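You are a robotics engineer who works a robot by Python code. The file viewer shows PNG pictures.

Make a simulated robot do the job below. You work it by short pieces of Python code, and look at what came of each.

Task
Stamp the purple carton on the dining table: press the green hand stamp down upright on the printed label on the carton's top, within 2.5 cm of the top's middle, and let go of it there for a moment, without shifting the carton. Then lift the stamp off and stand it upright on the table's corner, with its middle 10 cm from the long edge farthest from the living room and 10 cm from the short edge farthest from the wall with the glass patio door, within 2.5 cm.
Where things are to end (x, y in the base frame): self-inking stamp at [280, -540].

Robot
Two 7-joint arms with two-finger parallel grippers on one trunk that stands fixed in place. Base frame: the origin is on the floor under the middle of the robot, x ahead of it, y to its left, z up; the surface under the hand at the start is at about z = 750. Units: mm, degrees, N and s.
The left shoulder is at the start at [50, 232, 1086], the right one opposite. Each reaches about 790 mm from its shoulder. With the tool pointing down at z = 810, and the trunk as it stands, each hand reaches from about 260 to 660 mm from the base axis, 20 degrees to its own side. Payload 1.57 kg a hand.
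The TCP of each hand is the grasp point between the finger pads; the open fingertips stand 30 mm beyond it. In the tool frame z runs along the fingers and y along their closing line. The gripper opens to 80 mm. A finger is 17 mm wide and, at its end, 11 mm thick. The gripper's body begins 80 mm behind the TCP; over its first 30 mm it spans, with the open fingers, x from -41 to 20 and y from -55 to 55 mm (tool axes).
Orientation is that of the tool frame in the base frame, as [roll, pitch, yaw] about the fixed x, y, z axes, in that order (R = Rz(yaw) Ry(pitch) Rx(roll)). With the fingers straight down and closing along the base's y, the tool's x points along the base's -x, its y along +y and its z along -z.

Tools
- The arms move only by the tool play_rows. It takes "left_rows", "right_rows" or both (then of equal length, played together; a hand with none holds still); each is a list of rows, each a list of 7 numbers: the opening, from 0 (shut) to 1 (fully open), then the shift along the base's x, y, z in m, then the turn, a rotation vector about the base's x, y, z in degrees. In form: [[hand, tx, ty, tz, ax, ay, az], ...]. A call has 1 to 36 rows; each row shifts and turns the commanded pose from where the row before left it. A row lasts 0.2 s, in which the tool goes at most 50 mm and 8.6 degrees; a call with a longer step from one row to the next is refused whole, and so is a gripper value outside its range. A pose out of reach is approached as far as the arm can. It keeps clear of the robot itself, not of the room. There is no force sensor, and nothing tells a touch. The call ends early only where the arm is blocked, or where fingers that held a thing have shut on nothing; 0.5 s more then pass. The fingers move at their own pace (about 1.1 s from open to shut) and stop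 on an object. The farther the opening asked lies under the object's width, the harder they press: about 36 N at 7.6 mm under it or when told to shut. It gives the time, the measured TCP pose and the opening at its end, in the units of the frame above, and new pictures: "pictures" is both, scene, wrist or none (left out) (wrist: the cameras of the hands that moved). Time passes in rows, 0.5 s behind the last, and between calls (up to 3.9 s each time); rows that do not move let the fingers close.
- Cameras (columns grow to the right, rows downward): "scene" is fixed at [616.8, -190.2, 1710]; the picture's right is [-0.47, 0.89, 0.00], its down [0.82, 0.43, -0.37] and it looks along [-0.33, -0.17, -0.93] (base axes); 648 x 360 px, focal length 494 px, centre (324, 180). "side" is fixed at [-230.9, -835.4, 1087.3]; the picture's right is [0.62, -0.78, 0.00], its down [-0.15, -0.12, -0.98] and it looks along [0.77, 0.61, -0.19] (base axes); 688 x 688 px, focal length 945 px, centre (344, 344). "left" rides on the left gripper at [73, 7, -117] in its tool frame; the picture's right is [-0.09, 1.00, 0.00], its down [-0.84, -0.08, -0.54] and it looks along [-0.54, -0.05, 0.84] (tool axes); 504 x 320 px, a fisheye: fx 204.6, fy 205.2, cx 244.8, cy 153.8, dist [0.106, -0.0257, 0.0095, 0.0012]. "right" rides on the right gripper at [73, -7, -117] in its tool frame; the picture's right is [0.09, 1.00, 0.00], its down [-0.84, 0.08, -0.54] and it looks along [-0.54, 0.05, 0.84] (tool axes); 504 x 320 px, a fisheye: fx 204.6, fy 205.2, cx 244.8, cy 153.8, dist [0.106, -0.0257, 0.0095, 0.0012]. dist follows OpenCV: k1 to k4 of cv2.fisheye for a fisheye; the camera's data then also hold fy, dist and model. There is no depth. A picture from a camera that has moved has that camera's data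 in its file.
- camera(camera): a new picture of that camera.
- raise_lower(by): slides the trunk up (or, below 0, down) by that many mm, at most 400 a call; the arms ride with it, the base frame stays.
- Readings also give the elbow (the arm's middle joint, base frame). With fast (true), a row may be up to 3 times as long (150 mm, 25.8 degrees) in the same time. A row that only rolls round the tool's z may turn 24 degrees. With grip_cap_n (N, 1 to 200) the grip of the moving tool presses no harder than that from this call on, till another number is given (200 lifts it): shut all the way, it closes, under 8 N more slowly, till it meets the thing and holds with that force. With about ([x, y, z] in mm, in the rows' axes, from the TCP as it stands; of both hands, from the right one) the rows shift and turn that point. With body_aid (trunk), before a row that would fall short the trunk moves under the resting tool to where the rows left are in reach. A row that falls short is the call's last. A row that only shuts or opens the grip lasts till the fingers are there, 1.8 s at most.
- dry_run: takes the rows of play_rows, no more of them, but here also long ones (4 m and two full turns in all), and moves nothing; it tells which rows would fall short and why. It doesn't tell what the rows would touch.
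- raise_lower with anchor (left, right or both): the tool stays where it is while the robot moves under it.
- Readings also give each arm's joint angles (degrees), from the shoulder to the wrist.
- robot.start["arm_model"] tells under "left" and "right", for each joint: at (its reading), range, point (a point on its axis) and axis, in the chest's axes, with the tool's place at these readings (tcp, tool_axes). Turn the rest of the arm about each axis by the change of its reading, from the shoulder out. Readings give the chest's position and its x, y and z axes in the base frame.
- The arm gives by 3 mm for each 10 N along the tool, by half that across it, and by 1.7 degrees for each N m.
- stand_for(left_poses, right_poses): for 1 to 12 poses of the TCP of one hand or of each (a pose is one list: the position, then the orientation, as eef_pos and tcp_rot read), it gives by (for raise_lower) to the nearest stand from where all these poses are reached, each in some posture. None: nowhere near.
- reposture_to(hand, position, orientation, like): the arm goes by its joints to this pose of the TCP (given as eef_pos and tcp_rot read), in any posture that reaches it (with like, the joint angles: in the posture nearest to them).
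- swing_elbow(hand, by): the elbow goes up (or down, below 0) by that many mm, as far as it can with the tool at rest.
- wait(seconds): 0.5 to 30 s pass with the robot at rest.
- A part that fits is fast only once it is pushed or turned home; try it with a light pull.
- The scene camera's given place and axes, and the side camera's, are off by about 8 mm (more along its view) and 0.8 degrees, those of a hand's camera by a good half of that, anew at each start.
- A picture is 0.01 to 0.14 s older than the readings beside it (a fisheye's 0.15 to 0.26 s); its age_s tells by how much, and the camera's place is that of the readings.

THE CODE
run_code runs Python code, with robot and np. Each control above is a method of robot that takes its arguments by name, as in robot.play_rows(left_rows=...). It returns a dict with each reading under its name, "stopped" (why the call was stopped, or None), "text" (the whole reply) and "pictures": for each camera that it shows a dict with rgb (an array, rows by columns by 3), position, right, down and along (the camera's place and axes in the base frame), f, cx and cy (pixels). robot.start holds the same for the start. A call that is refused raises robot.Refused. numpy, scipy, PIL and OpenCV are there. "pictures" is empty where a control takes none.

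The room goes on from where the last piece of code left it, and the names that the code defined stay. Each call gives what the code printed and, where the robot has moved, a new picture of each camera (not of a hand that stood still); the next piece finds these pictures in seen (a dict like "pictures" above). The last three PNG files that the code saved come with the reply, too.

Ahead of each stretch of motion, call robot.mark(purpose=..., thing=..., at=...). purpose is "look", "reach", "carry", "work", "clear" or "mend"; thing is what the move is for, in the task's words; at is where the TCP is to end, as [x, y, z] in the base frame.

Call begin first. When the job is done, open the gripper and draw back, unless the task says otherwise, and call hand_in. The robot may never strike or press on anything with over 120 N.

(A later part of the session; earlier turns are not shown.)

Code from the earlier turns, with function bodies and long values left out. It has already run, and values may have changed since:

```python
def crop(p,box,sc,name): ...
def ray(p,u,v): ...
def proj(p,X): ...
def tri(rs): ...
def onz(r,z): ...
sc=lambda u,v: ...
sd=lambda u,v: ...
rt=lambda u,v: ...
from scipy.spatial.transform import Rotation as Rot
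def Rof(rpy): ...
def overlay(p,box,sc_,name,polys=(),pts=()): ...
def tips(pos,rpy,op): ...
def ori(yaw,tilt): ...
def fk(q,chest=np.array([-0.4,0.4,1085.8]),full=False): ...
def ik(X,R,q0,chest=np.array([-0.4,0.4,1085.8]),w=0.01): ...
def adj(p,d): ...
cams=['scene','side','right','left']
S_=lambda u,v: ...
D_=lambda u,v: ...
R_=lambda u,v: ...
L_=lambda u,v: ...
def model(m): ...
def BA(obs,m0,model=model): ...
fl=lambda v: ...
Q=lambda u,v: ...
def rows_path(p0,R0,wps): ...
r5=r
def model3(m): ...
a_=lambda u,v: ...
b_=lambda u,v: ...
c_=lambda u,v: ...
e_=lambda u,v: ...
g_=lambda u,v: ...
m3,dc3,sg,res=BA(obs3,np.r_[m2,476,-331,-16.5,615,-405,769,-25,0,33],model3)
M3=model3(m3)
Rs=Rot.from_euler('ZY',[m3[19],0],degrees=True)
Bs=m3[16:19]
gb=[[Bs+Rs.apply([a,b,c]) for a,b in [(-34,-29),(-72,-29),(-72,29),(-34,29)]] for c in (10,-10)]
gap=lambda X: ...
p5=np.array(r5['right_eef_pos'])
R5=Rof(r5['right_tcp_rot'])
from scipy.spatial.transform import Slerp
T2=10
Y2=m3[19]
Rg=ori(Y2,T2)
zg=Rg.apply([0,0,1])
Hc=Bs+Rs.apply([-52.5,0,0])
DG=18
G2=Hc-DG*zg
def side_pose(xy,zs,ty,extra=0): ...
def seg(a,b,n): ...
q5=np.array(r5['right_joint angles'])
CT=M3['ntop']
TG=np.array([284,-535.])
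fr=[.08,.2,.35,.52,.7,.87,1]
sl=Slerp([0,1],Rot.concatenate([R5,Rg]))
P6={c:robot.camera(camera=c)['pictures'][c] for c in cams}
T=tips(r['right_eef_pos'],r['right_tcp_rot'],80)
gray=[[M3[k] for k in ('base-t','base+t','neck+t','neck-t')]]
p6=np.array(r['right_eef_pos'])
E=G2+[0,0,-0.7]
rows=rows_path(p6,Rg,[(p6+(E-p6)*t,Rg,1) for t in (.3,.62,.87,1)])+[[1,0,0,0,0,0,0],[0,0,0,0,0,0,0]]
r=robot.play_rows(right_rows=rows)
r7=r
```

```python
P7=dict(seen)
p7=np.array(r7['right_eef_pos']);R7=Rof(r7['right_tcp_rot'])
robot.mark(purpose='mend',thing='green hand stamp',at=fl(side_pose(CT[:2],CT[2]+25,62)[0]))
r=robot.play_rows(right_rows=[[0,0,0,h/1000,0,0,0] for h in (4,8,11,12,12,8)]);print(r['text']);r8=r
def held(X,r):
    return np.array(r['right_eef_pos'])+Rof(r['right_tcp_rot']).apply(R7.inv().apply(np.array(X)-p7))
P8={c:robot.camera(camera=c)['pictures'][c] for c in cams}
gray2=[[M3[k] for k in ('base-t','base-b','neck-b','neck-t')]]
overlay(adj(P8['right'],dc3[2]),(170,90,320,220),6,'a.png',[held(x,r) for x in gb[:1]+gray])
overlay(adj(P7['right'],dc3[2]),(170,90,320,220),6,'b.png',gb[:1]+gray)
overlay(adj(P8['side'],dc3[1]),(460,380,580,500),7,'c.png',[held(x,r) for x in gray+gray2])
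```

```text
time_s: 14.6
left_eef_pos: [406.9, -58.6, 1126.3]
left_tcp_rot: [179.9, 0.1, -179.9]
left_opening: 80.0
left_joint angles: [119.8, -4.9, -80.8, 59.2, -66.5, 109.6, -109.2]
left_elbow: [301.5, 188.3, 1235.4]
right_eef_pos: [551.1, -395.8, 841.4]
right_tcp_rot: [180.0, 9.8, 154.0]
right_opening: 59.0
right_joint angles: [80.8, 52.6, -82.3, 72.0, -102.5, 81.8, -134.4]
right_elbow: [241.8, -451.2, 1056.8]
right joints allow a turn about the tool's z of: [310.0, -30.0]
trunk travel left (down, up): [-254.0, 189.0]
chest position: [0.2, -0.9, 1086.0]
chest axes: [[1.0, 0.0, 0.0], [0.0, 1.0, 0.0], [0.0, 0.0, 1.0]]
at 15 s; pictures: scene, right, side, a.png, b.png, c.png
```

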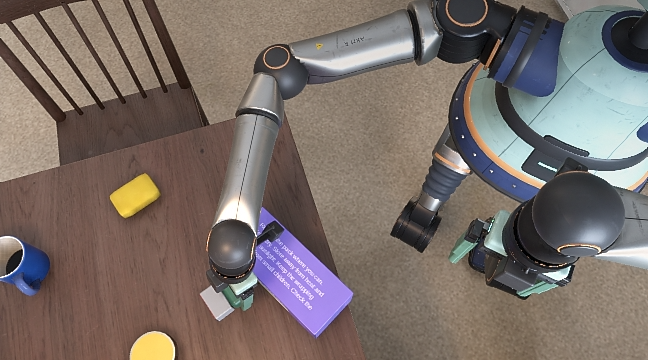

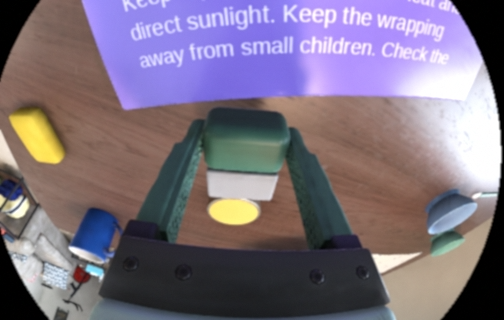

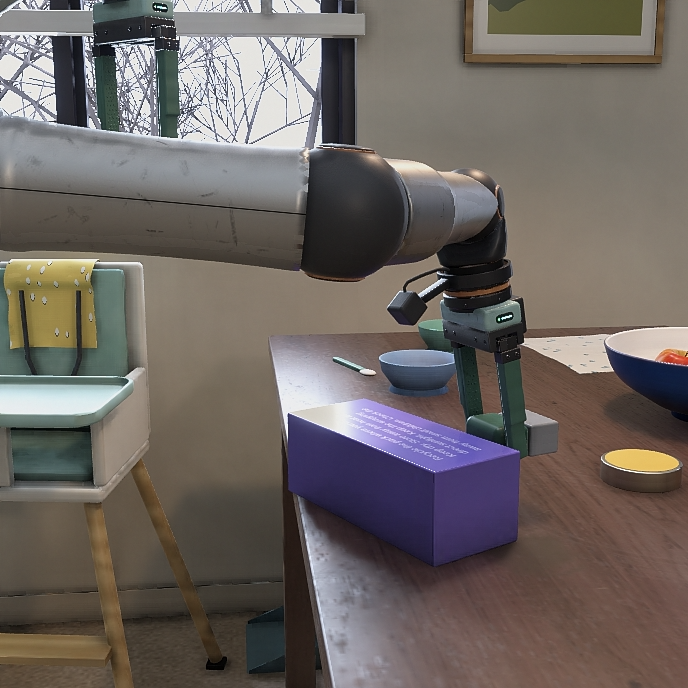

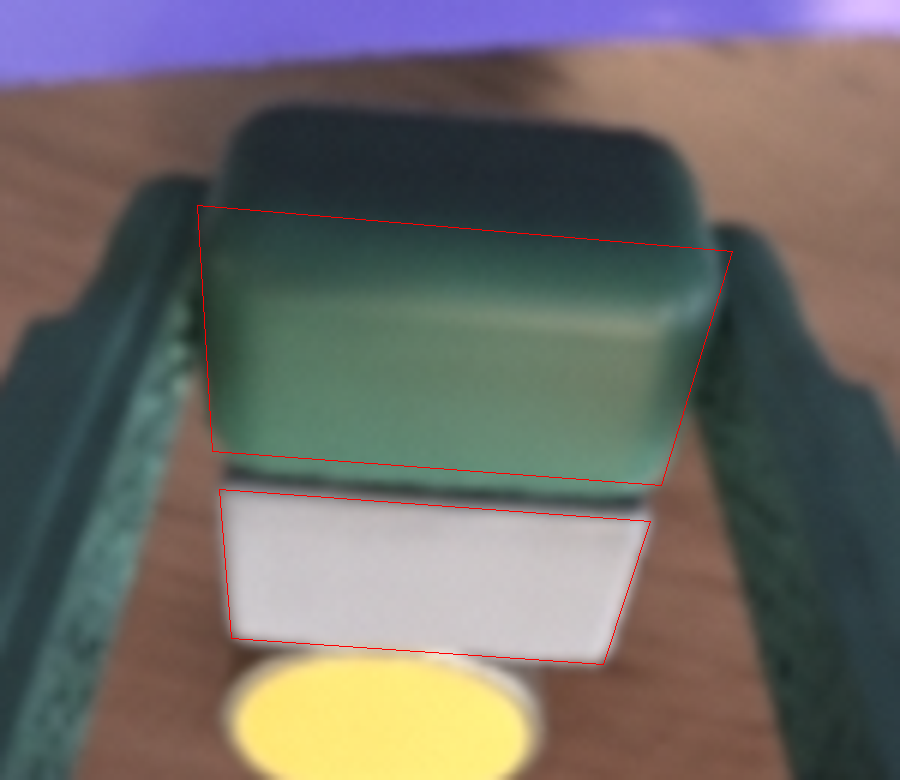

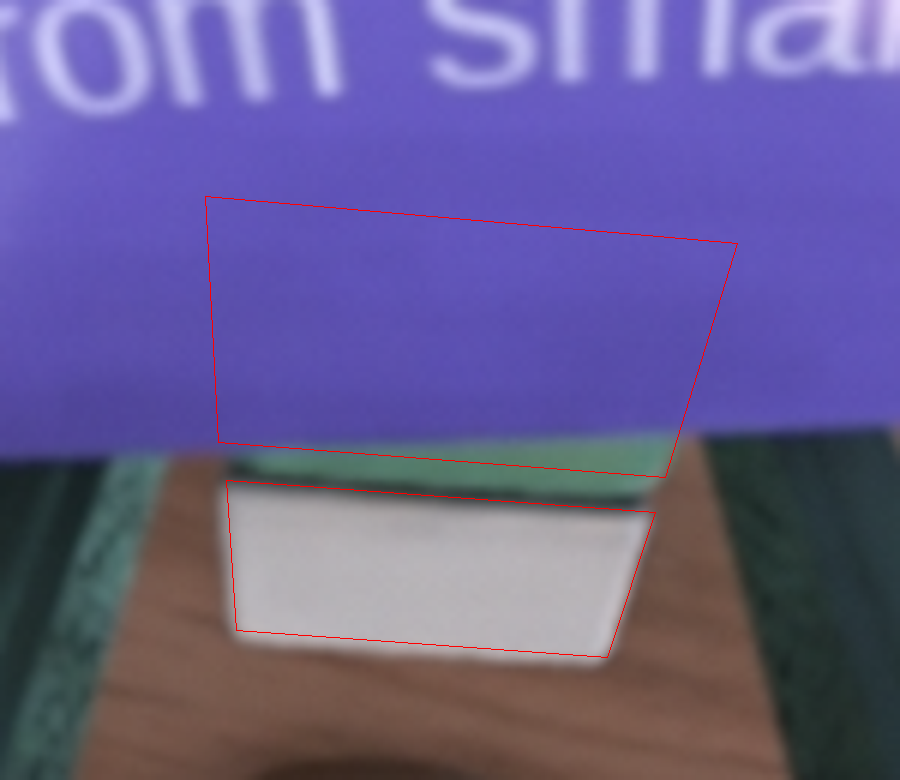

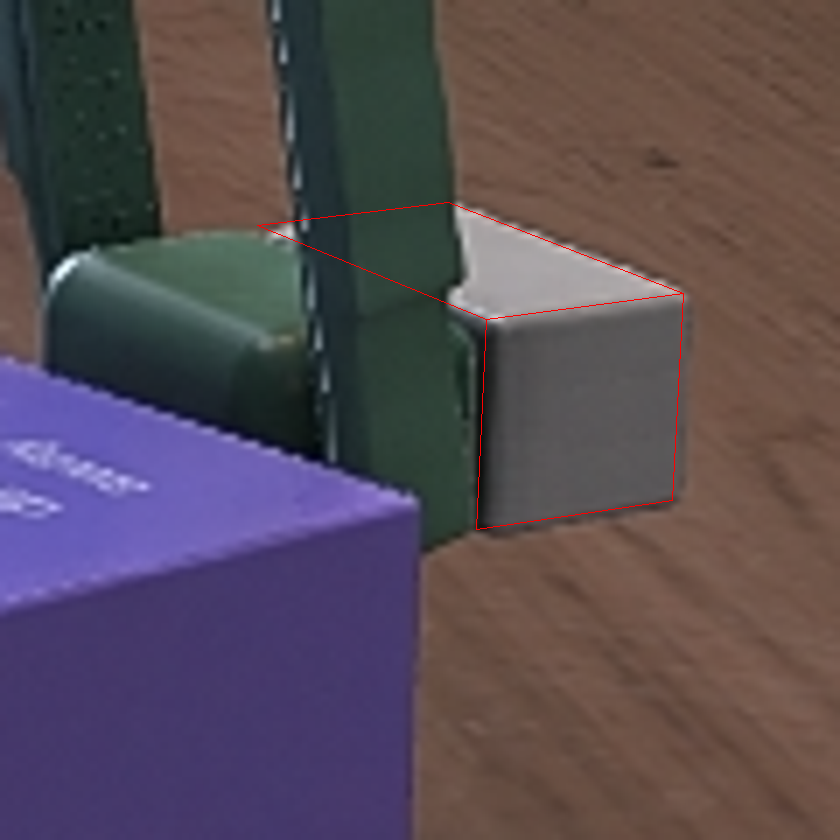

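```python
Rsl=Rot.from_euler('ZY',[m3[19],0.6],degrees=True)
Rts=R7.inv()*Rsl; Bt=R7.inv().apply(Bs+Rs.apply([0.4,0,0])-p7)
Ht=Bt+Rts.apply([-52.5,0,0])
def stand(X,ty):
    Rr=Rot.from_euler('ZY',[ty-180,90],degrees=True)*Rts.inv()
    return np.array(X,float)-Rr.apply(Bt),Rr
stamp_t=np.array([Bt+Rts.apply([a,b,c]) for a in np.linspace(0,-72,5) for b in np.linspace(-29,29,4) for c in (-17,17)])
hand_t=np.array([[x,y,z] for x in (-11,11) for y in (-50,50) for z in (30,0,-40,-80)]+[[x,y,z] for x in (-45,30) for y in (-55,0,55) for z in (-80,-110,-160,-210,-250)]+[[100,-7,-120]])
Rc=Rot.from_euler('z',m3[15],degrees=True)
def clear(X,Rr,pts):
    W=X+Rr.apply(pts);L=Rc.inv().apply(W-np.r_[CT[:2],(CT[2]+752.3)/2])
    d=np.abs(L)-[m3[5]/2,m3[4]/2,41.7]
    return round(float(np.linalg.norm(np.maximum(d,0),axis=1).min()),1),round(float(W[:,2].min()-752.3),1)
TY=62
p8=np.array(r8['right_eef_pos']);R8=Rof(r8['right_tcp_rot'])
Xe,Re=stand(CT+[0,0,18],TY)
H0=p8+R8.apply(Ht);H1=Xe+Re.apply(Ht)
N=24
ss=lambda t:(lambda u:u*u*(3-2*u))(np.clip(t,0,1))
wr=np.array([0,1,3,5,6.5,7.5]+[7.5]*11+[6.5,5,3,1.5,0,0,0]);cr=np.cumsum(wr)/wr.sum()
sl=Slerp([0,1],Rot.concatenate([R8,Re]));W=[]
for i in range(N):
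    t=(i+1)/N;Rr=sl(min(1,cr[i]))
    xy=H0[:2]+(H1-H0)[:2]*ss((t-.2)/.75)
    z=H0[2]+(H1[2]+12-H0[2])*np.sin(np.pi/2*min(1,t/.5))**1.3-12*ss((t-.75)/.25)
    X=np.r_[xy,z]-Rr.apply(Ht);W.append((X,Rr,0))
    print(i,X.round(0),clear(X,Rr,stamp_t),clear(X,Rr,hand_t))
rows=rows_path(p8,R8,W)
print(np.linalg.norm(np.array(rows)[:,4:],axis=1).max(),robot.dry_run(right_rows=rows)['text'])
```

```text
0 [ 551. -396.  848.] (19.2, 61.0) (24.0, 64.3)
1 [ 551. -396.  858.] (18.8, 69.7) (26.0, 73.5)
2 [ 551. -397.  868.] (17.6, 78.1) (24.2, 83.0)
3 [ 552. -398.  880.] (18.4, 85.3) (23.0, 92.4)
4 [ 552. -399.  891.] (24.6, 91.4) (25.0, 101.5)
5 [ 551. -400.  901.] (33.2, 96.5) (29.4, 108.5)
6 [ 549. -399.  910.] (41.7, 101.0) (35.7, 115.0)
7 [ 546. -398.  918.] (46.6, 104.6) (40.6, 120.8)
8 [ 542. -396.  924.] (46.9, 107.2) (42.7, 125.7)
9 [ 537. -393.  928.] (42.9, 108.6) (46.1, 129.5)
10 [ 531. -390.  930.] (34.6, 108.7) (48.6, 132.0)
11 [ 524. -386.  930.] (26.6, 107.5) (49.8, 133.2)
12 [ 518. -381.  929.] (22.6, 106.0) (50.6, 134.0)
13 [ 510. -376.  928.] (21.8, 105.2) (52.1, 135.5)
14 [ 503. -372.  927.] (21.8, 105.3) (54.3, 137.7)
15 [ 496. -367.  925.] (22.7, 106.1) (57.1, 140.5)
16 [ 489. -362.  924.] (24.2, 107.6) (60.4, 143.8)
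17 [ 483. -357.  923.] (26.2, 109.6) (61.1, 144.5)
18 [ 478. -353.  921.] (27.2, 110.6) (58.2, 140.6)
19 [ 474. -350.  918.] (26.2, 109.6) (54.2, 136.8)
20 [ 471. -347.  915.] (24.0, 107.4) (49.7, 133.1)
21 [ 469. -346.  912.] (21.1, 104.5) (46.9, 130.3)
22 [ 469. -345.  910.] (18.9, 102.3) (44.6, 128.0)
23 [ 469. -345.  909.] (18.0, 101.4) (43.7, 127.1)
7.456678189136764 every row is in reach
at 15 s; pictures: scene, side
```

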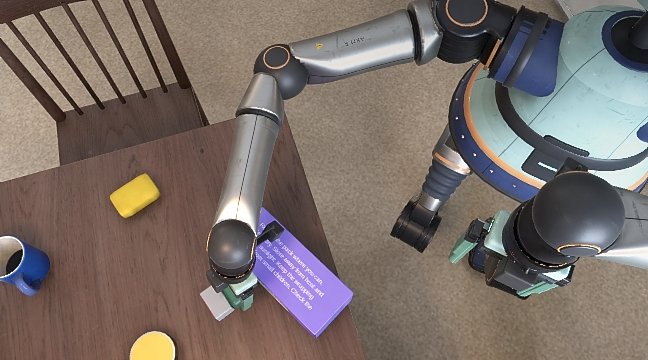

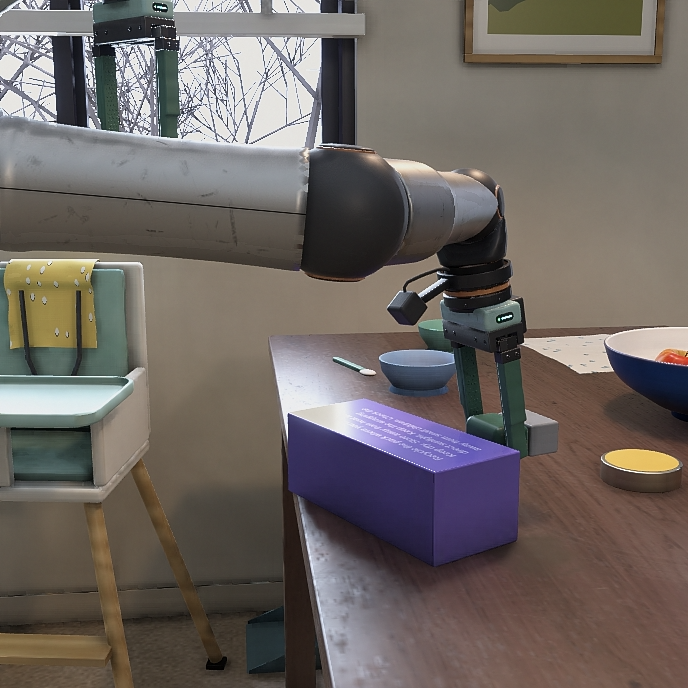

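```python
robot.mark(purpose='mend',thing='green hand stamp',at=fl(Xe))
r=robot.play_rows(right_rows=rows);print(r['text'],Xe,Re.as_euler('xyz',degrees=True));r9=r
def pose(r): return np.array(r['right_eef_pos']),Rof(r['right_tcp_rot'])
def stamp_polys(r):
    X,Rr=pose(r)
    return [X+Rr.apply([Bt+Rts.apply([a,b*w/2,c*d/2]) for b,c in [(-1,-1),(1,-1),(1,1),(-1,1)]]) for a,w,d in [(0,54.4,30),(-33.3,54.4,30),(-71.7,58,32)]]
def report(r):
    X,Rr=pose(r);print('base',(X+Rr.apply(Bt)).round(1),'axis deg',np.degrees((Rr*Rts).apply([-1,0,0])[:2]).round(2))
report(r)
P9={c:robot.camera(camera=c)['pictures'][c] for c in cams}
ctop=[[M3['n'+k] for k in 'ABCD']]
overlay(adj(P9['right'],dc3[2]),(170,90,320,220),6,'a.png',stamp_polys(r),[CT])
overlay(adj(P9['side'],dc3[1]),(340,290,470,460),6,'b.png',stamp_polys(r),[CT])
overlay(adj(P9['scene'],dc3[0]),(210,195,360,345),6,'c.png',stamp_polys(r)+ctop,[CT])
```

```text
time_s: 19.5
left_eef_pos: [406.9, -58.7, 1126.3]
left_tcp_rot: [179.9, 0.1, -179.9]
left_opening: 80.0
left_joint angles: [119.7, -4.9, -80.9, 59.4, -66.5, 109.5, -109.2]
left_elbow: [301.5, 188.3, 1235.4]
right_eef_pos: [467.3, -345.4, 908.3]
right_tcp_rot: [179.5, -79.3, 62.7]
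right_opening: 59.0
right_joint angles: [39.2, 80.0, -57.6, 83.7, -7.4, 58.1, -105.4]
right_elbow: [101.5, -518.6, 1041.6]
right joints allow a turn about the tool's z of: [280.0, -70.0]
trunk travel left (down, up): [-254.0, 189.0]
chest position: [0.0, 0.2, 1086.5]
chest axes: [[1.0, 0.0, 0.0], [0.0, 1.0, 0.0001], [0.0, -0.0001, 1.0]] [ 468.54255117 -345.44848675  909.16194514] [-179.71280649  -79.49987078   61.71706752]
base [ 475.7 -330.7  852.8] axis deg [-0.04  0.24]
at 20 s; pictures: scene, right, side, a.png, b.png, c.png
```

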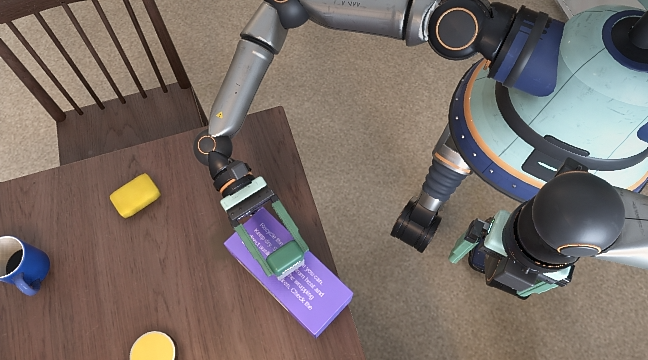

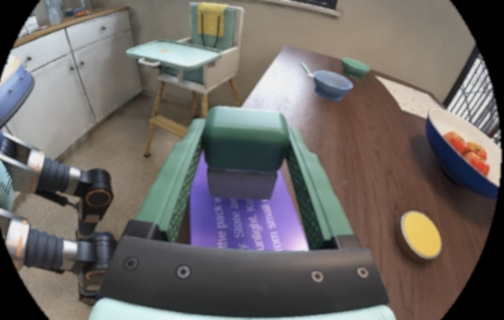

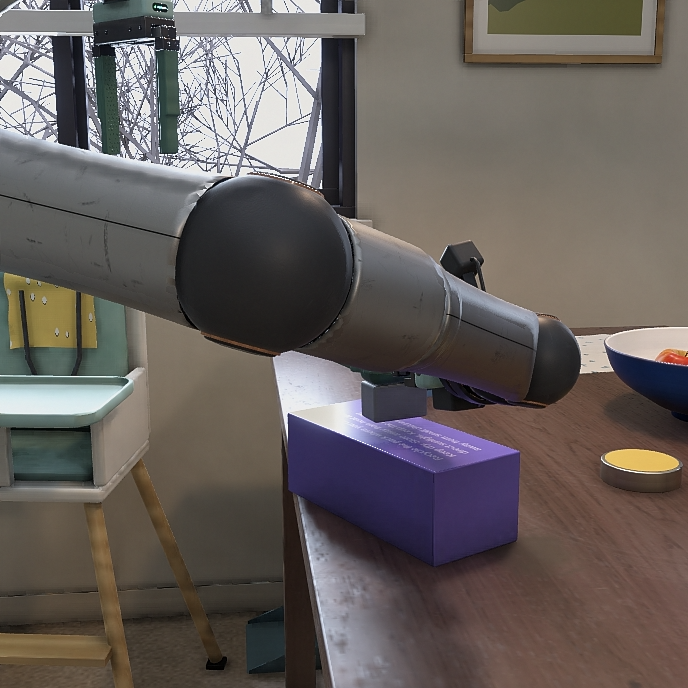

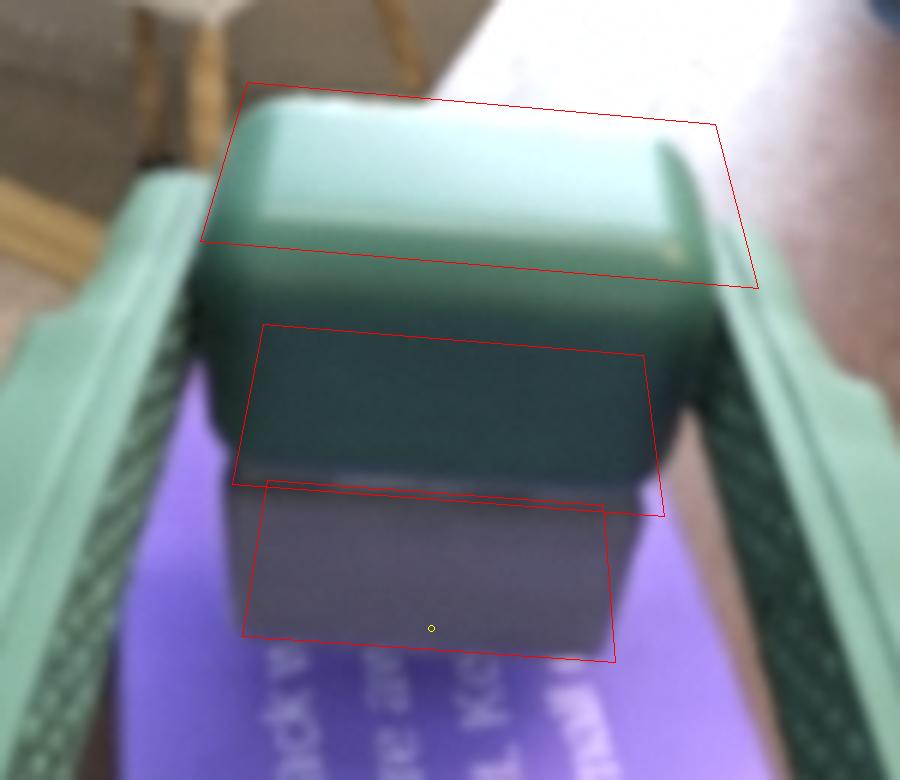

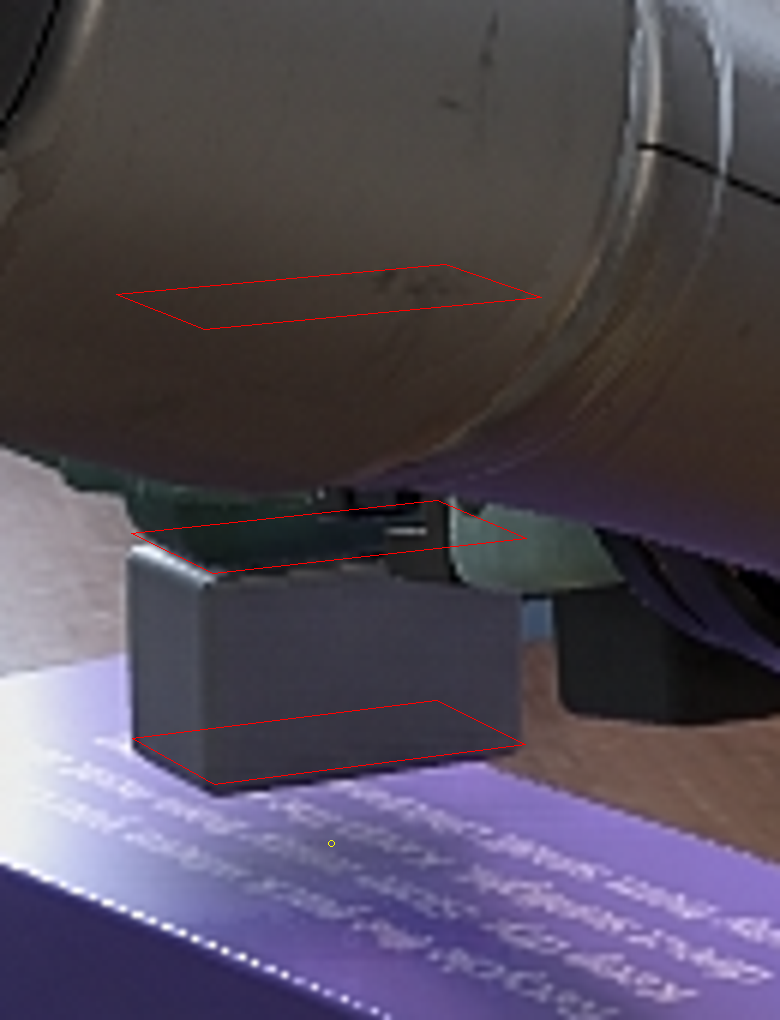

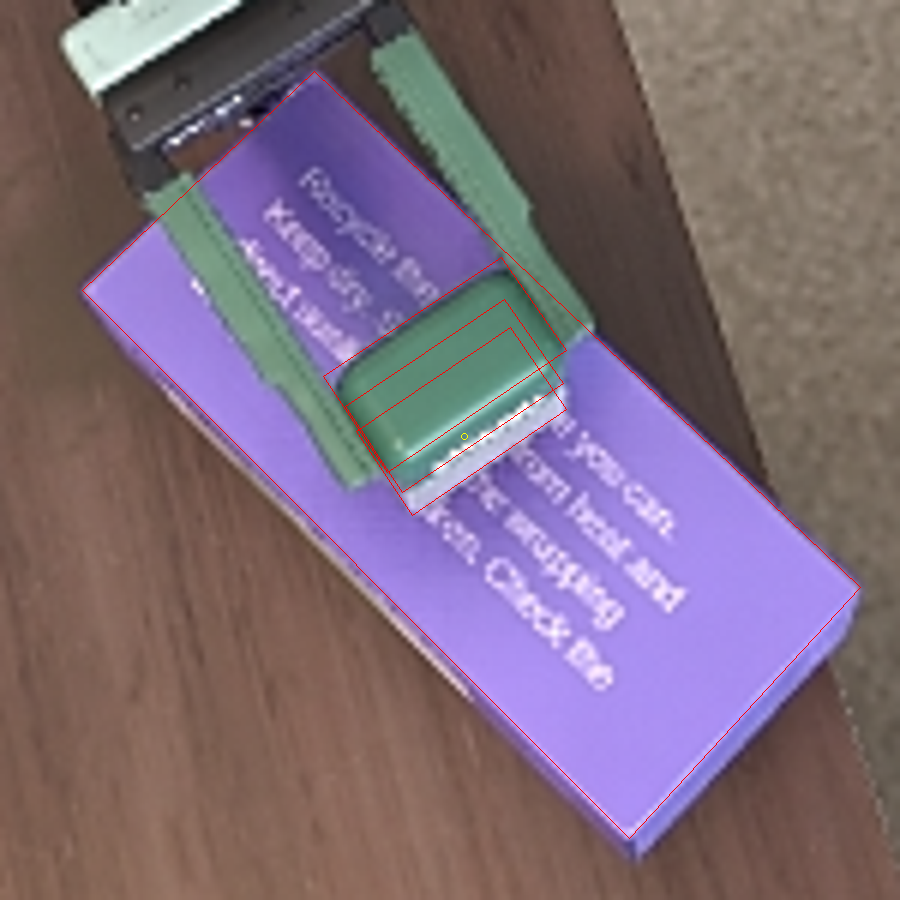

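```python
p9,R9=pose(r9)
robot.mark(purpose='work',thing='green hand stamp on the purple carton',at=fl(p9-[0,0,18]))
r=robot.play_rows(right_rows=[[0,0,0,-h/1000,0,0,0] for h in (4,5,4,3,2,0)]);print(r['text']);r10=r
report(r)
P10={c:robot.camera(camera=c)['pictures'][c] for c in cams}
overlay(adj(P10['right'],dc3[2]),(170,90,320,220),6,'a.png',stamp_polys(r),[CT])
overlay(adj(P10['side'],dc3[1]),(340,290,470,460),6,'b.png',stamp_polys(r),[CT])
overlay(adj(P10['scene'],dc3[0]),(210,195,360,345),6,'c.png',stamp_polys(r)+ctop,[CT])
```

```text
time_s: 20.8
left_eef_pos: [406.4, -58.5, 1126.5]
left_tcp_rot: [179.9, 0.2, -179.9]
left_opening: 80.0
left_joint angles: [119.7, -4.9, -80.9, 59.4, -66.6, 109.5, -109.2]
left_elbow: [301.5, 188.3, 1235.4]
right_eef_pos: [467.5, -344.2, 894.2]
right_tcp_rot: [-179.2, -79.8, 61.3]
right_opening: 59.0
right_joint angles: [37.7, 78.4, -57.8, 81.9, -6.6, 58.8, -107.6]
right_elbow: [104.3, -517.8, 1033.6]
right joints allow a turn about the tool's z of: [290.0, -70.0]
trunk travel left (down, up): [-254.0, 189.0]
chest position: [-0.4, 0.3, 1086.6]
chest axes: [[1.0, 0.0, 0.0005], [0.0, 1.0, -0.0002], [-0.0005, 0.0002, 1.0]]
base [ 476.  -329.   838.8] axis deg [-0.06 -0.31]
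at 21 s; pictures: scene, right, side, a.png, b.png, c.png
```

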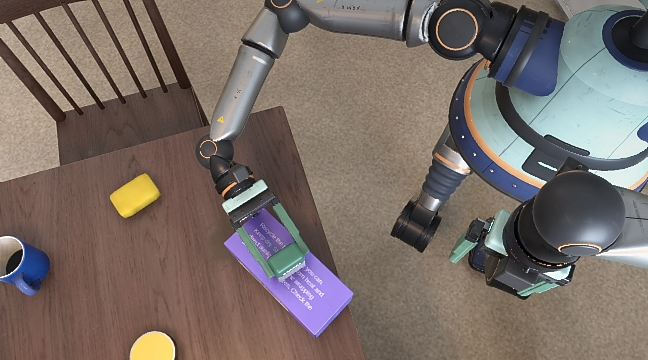

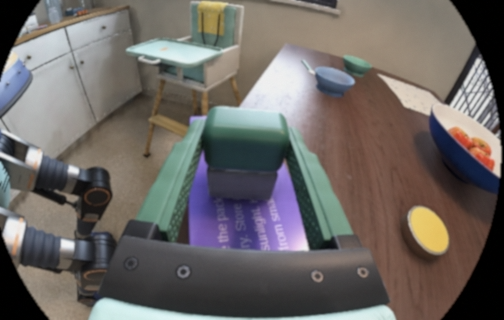

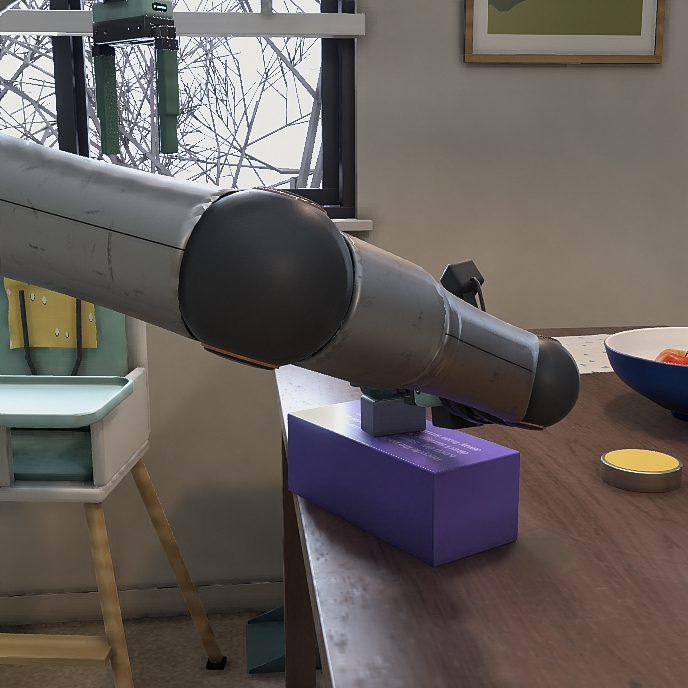

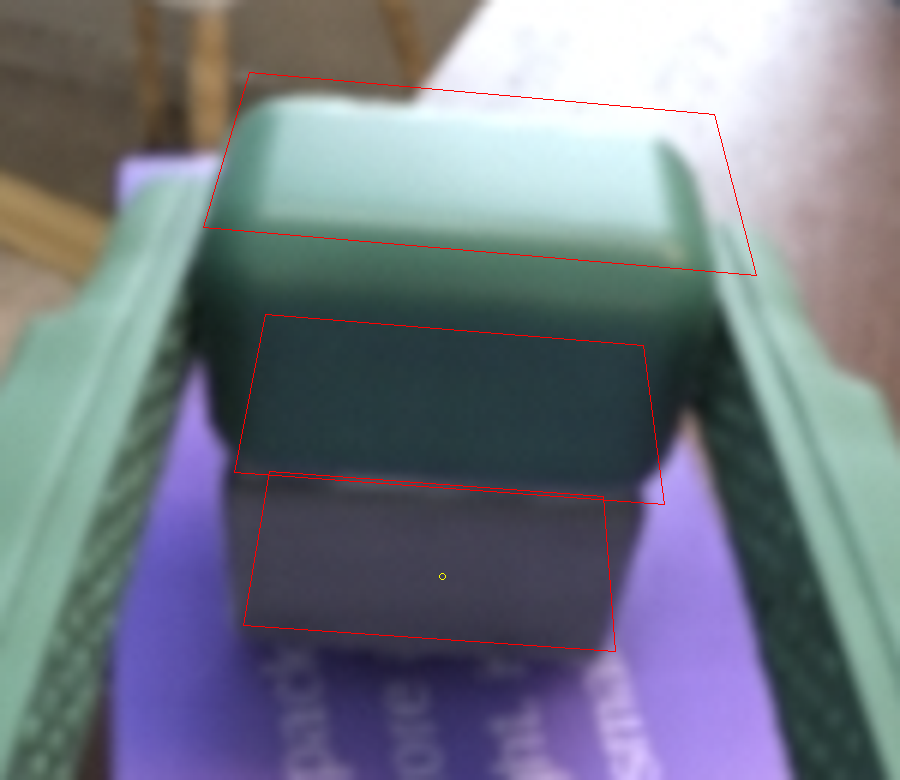

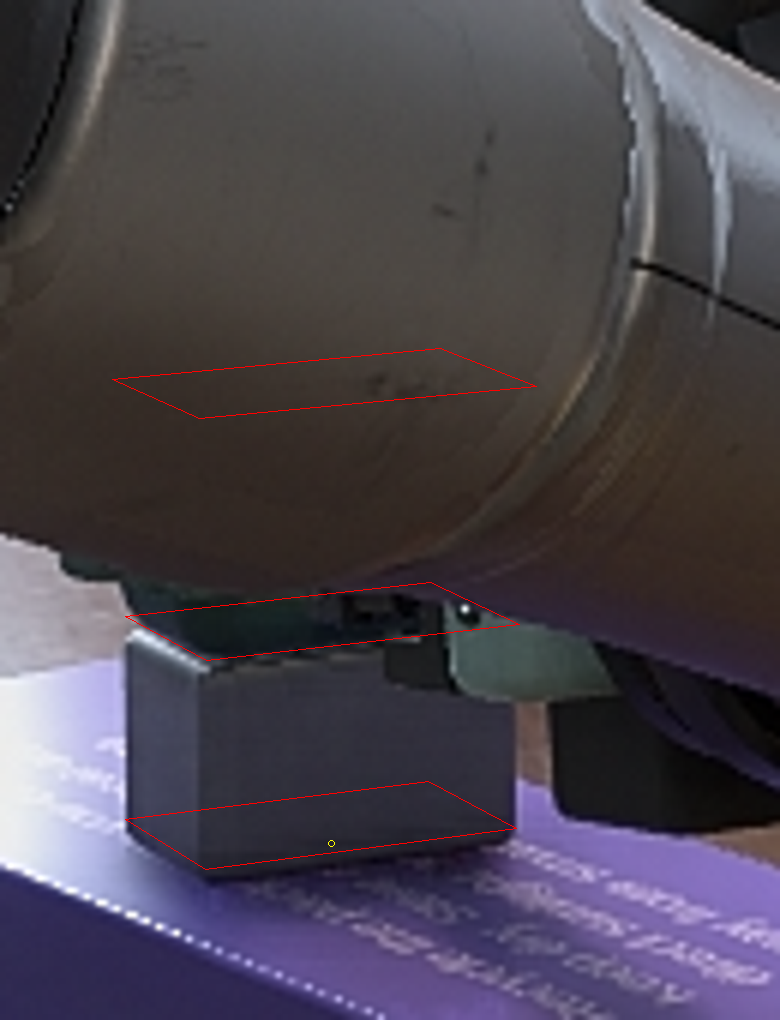

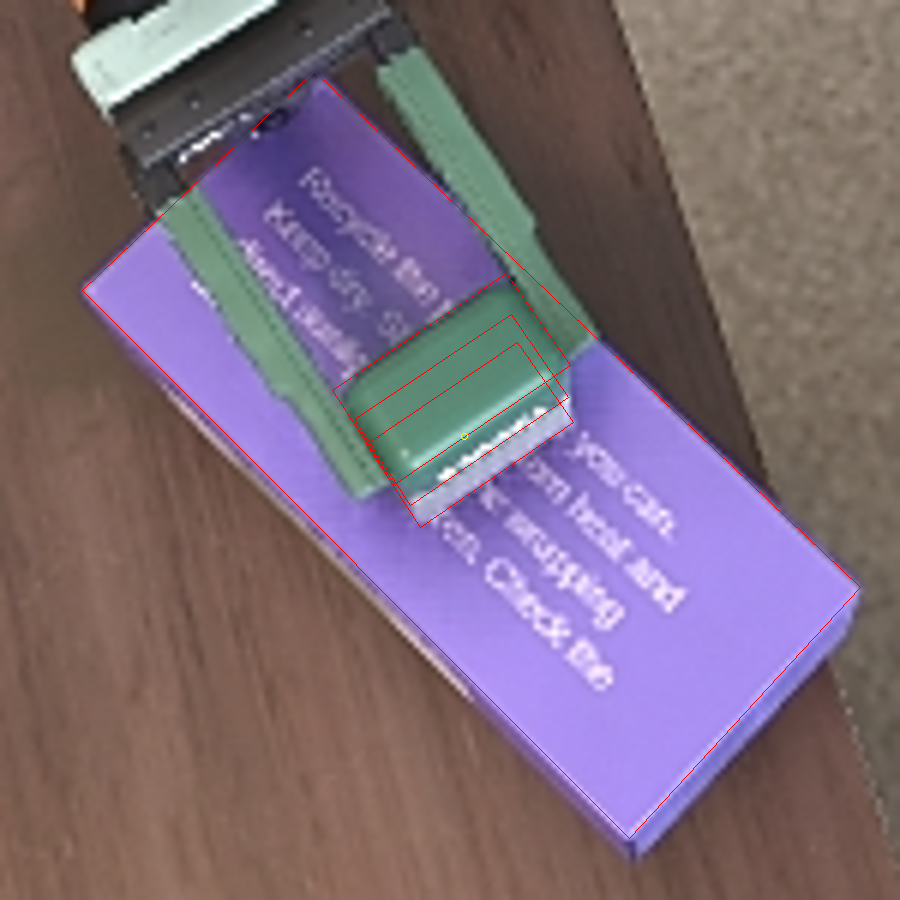

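```python
robot.mark(purpose='clear',thing='green hand stamp',at=fl(pose(r10)[0]))
r=robot.play_rows(right_rows=[[0,0,0,0.0025,0,0,0],[1,0,0,0,0,0,0]]);print(r['text'])
r=robot.wait(seconds=1.5);print(r['text']);r11=r
report(r)
P11={c:robot.camera(camera=c)['pictures'][c] for c in cams}
overlay(adj(P11['right'],dc3[2]),(170,90,320,220),6,'a.png',stamp_polys(r),[CT])
overlay(adj(P11['side'],dc3[1]),(340,290,470,460),6,'b.png',stamp_polys(r10),[CT])
overlay(adj(P11['scene'],dc3[0]),(210,195,360,345),6,'c.png',ctop,[CT])
```

```text
time_s: 21.7
left_eef_pos: [407.0, -58.6, 1126.4]
left_tcp_rot: [179.9, 0.1, -179.9]
left_opening: 80.0
left_joint angles: [119.7, -4.9, -80.9, 59.4, -66.5, 109.5, -109.2]
left_elbow: [301.5, 188.3, 1235.4]
right_eef_pos: [467.9, -345.1, 892.6]
right_tcp_rot: [-179.8, -79.1, 61.9]
right_opening: 80.2
right_joint angles: [37.9, 78.7, -57.9, 82.3, -7.3, 58.4, -107.1]
right_elbow: [101.2, -516.7, 1034.5]
right joints allow a turn about the tool's z of: [280.0, -70.0]
trunk travel left (down, up): [-254.0, 189.0]
chest position: [0.0, 0.2, 1086.5]
chest axes: [[1.0, 0.0, 0.0], [0.0, 1.0, 0.0], [0.0, 0.0, 1.0]]
time_s: 23.2
left_eef_pos: [406.9, -58.7, 1126.3]
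left_tcp_rot: [179.9, 0.1, -179.9]
left_opening: 80.0
left_joint angles: [119.7, -4.9, -80.9, 59.4, -66.5, 109.5, -109.2]
left_elbow: [301.5, 188.3, 1235.4]
right_eef_pos: [467.9, -345.2, 892.7]
right_tcp_rot: [-179.9, -79.1, 62.0]
right_opening: 80.2
right_joint angles: [38.0, 78.7, -57.9, 82.3, -7.3, 58.4, -107.1]
right_elbow: [101.2, -516.7, 1034.5]
trunk travel left (down, up): [-254.0, 189.0]
chest position: [0.0, 0.2, 1086.5]
chest axes: [[1.0, 0.0, 0.0], [0.0, 1.0, 0.0], [0.0, 0.0, 1.0]]
base [ 476.2 -330.6  837.1] axis deg [0.16 0.37]
at 23 s; pictures: scene, right, side, a.png, b.png, c.png
```

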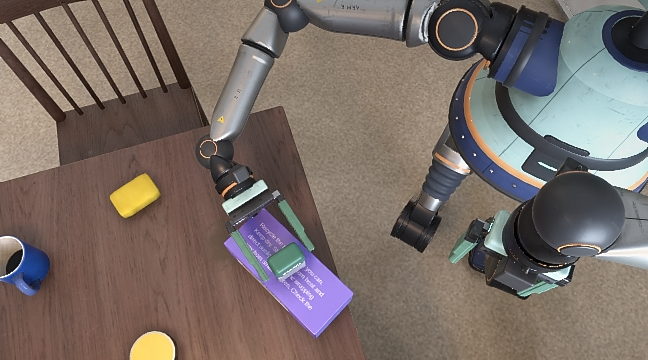

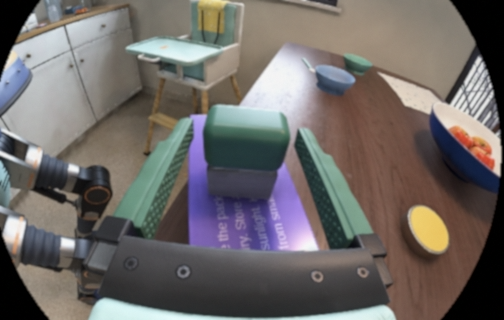

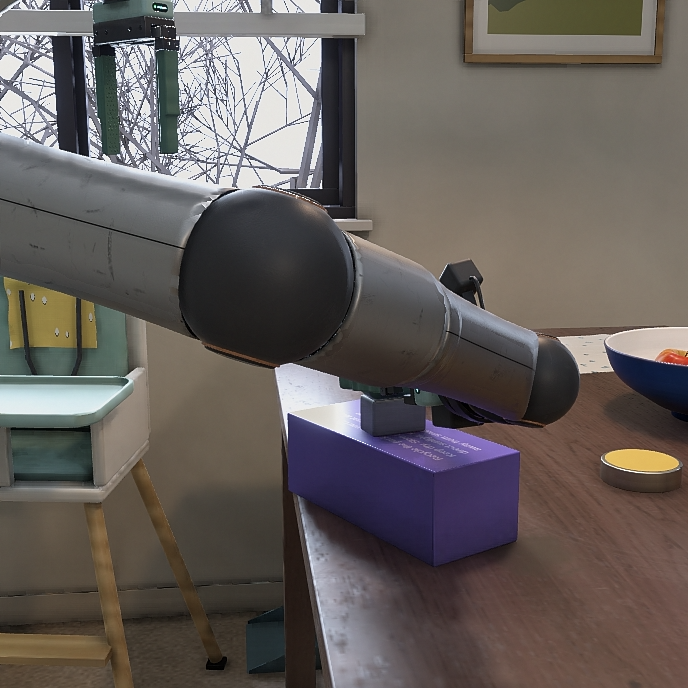

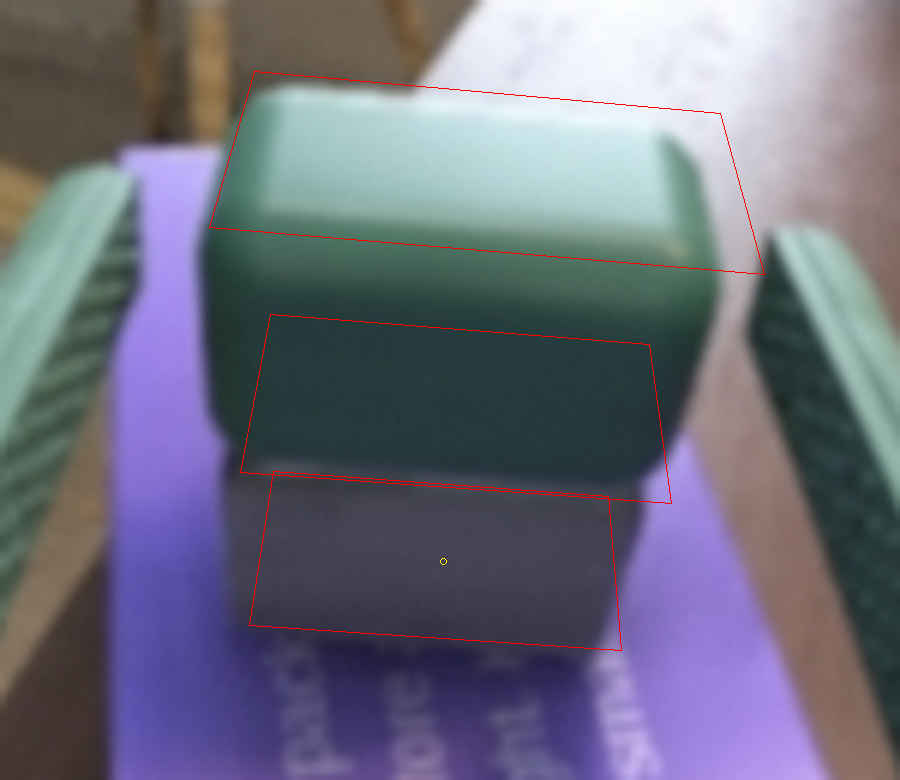

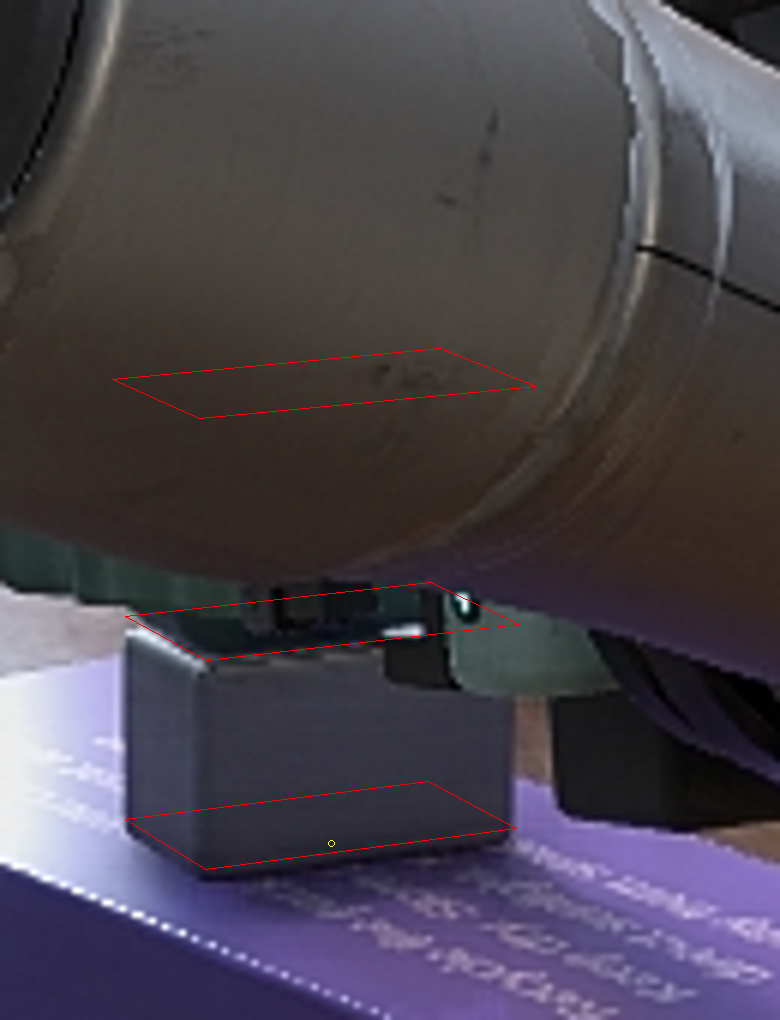

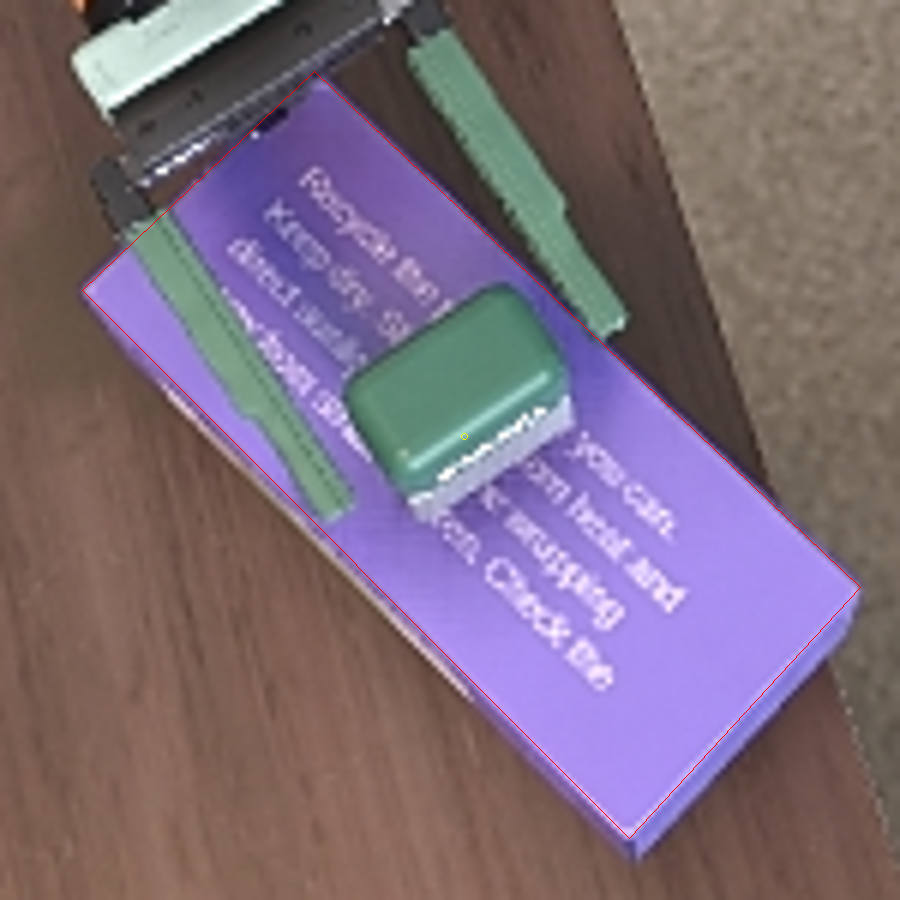

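```python
p11,R11=pose(r11)
B0=np.array([476.0,-329.8,CT[2]])
Bt=R11.inv().apply(B0-p11)
Rts=R11.inv()*Rot.from_euler('ZY',[62-180,90],degrees=True)
stamp_t=np.array([Bt+Rts.apply([a,b,c]) for a in np.linspace(0,-72,5) for b in np.linspace(-29,29,4) for c in (-17,17)])
TY2=35;ZT=752.3
prof=[(0,4),(0,12),(.015,22),(.06,28),(.14,30),(.24,30),(.35,30),(.46,29),(.57,26),(.68,19),(.78,7),(.87,-10),(.94,-30),(.98,-48),(1,-63),(1,-73)]
W=[]
for t,h in prof:
    X,Rr=stand(np.r_[B0[:2]+(TG-B0[:2])*t,B0[2]+h],62+(TY2-62)*t);W.append((X,Rr,0))
    print(X.round(0),clear(X,Rr,stamp_t),clear(X,Rr,hand_t))
Xf,Rf=stand(np.r_[TG,ZT],TY2)
rows=rows_path(p11,R11,W)
print(Xf,robot.dry_run(right_rows=rows_path(p11,R11,W+[(Xf,Rf,0),(Xf-60*Rf.apply([0,0,1])+[0,0,20],Rf,1),(Xf-80*Rf.apply([0,0,1])+[0,0,130],Rf,1)]))['text'])
```

```text
[ 468. -345.  897.] (4.0, 87.4) (31.9, 115.3)
[ 468. -345.  905.] (12.0, 95.4) (39.9, 123.3)
[ 465. -348.  915.] (22.0, 105.4) (49.9, 133.3)
[ 456. -357.  921.] (28.0, 111.4) (55.9, 139.3)
[ 440. -373.  923.] (30.0, 113.4) (61.0, 141.3)
[ 420. -393.  923.] (30.0, 113.4) (70.5, 141.3)
[ 398. -415.  923.] (30.0, 113.4) (70.5, 141.3)
[ 376. -437.  922.] (29.0, 112.4) (70.2, 140.3)
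[ 355. -459.  919.] (31.3, 109.4) (77.7, 137.3)
[ 333. -481.  912.] (52.5, 102.4) (92.1, 130.3)
[ 313. -501.  900.] (77.9, 90.4) (108.6, 118.3)
[ 295. -519.  883.] (101.9, 73.4) (120.9, 101.3)
[ 282. -533.  863.] (121.1, 53.4) (132.7, 81.3)
[ 274. -541.  845.] (132.0, 35.4) (138.7, 63.3)
[ 270. -545.  830.] (137.1, 20.4) (142.6, 48.3)
[ 270. -545.  820.] (137.1, 10.4) (142.6, 38.3)
[ 269.79139346 -545.04417742  809.29184985] every row is in reach
at 23 s; pictures: scene, side
```

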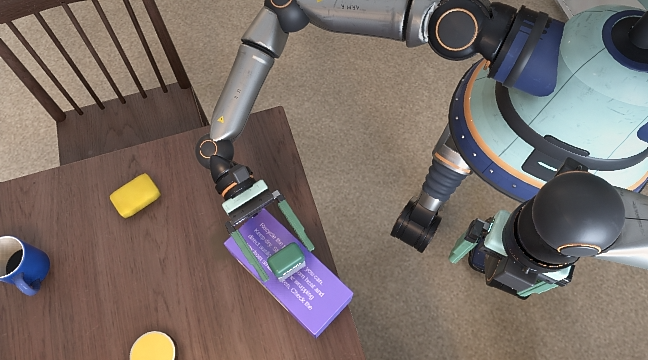

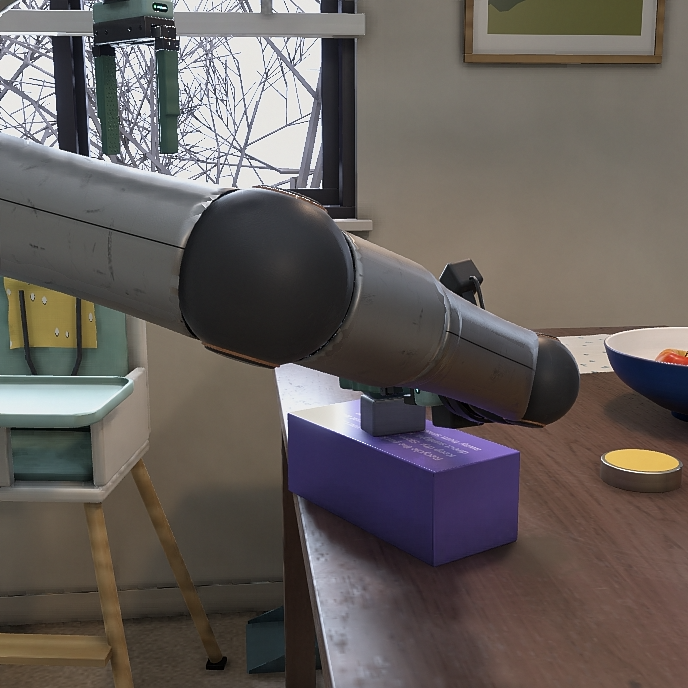

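```python
robot.mark(purpose='reach',thing='green hand stamp',at=fl(p11))
r=robot.play_rows(right_rows=[[0,0,0,0,0,0,0]]);print(r['right_opening'],r['right_eef_pos'],r['stopped'])
assert 56<r['right_opening']<61
robot.mark(purpose='carry',thing='green hand stamp',at=fl(Xf))
r=robot.play_rows(right_rows=rows);print(r['text']);r12=r
report(r)
P12={c:robot.camera(camera=c)['pictures'][c] for c in cams}
overlay(adj(P12['right'],dc3[2]),(170,90,320,220),6,'a.png',stamp_polys(r),[np.r_[TG,ZT]])
overlay(adj(P12['side'],dc3[1]),(280,380,560,688),3.5,'b.png',stamp_polys(r)+ctop,[np.r_[TG,ZT]])
overlay(adj(P12['scene'],dc3[0]),(180,70,370,345),4,'c.png',stamp_polys(r)+ctop,[np.r_[TG,ZT]])
```

```text
59.0 [467.9, -345.1, 892.7] None
time_s: 28.1
left_eef_pos: [406.9, -58.6, 1126.3]
left_tcp_rot: [179.9, 0.1, -179.9]
left_opening: 80.0
left_joint angles: [119.7, -4.8, -80.9, 59.4, -66.5, 109.5, -109.2]
left_elbow: [299.3, 189.1, 1237.0]
right_eef_pos: [269.3, -545.8, 819.1]
right_tcp_rot: [179.8, -79.5, 35.4]
right_opening: 59.0
right_joint angles: [28.0, 97.3, -102.6, 72.2, 45.4, 83.9, -151.3]
right_elbow: [39.7, -526.8, 1098.5]
right joints allow a turn about the tool's z of: [320.0, -20.0]
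trunk travel left (down, up): [-254.0, 189.0]
chest position: [0.0, 0.2, 1086.5]
chest axes: [[1.0, 0.0, 0.0], [0.0, 1.0, 0.0], [0.0, 0.0, 1.0]]
base [ 283.8 -535.5  762.2] axis deg [-0.36 -0.19]
at 28 s; pictures: scene, right, side, a.png, b.png, c.png
```

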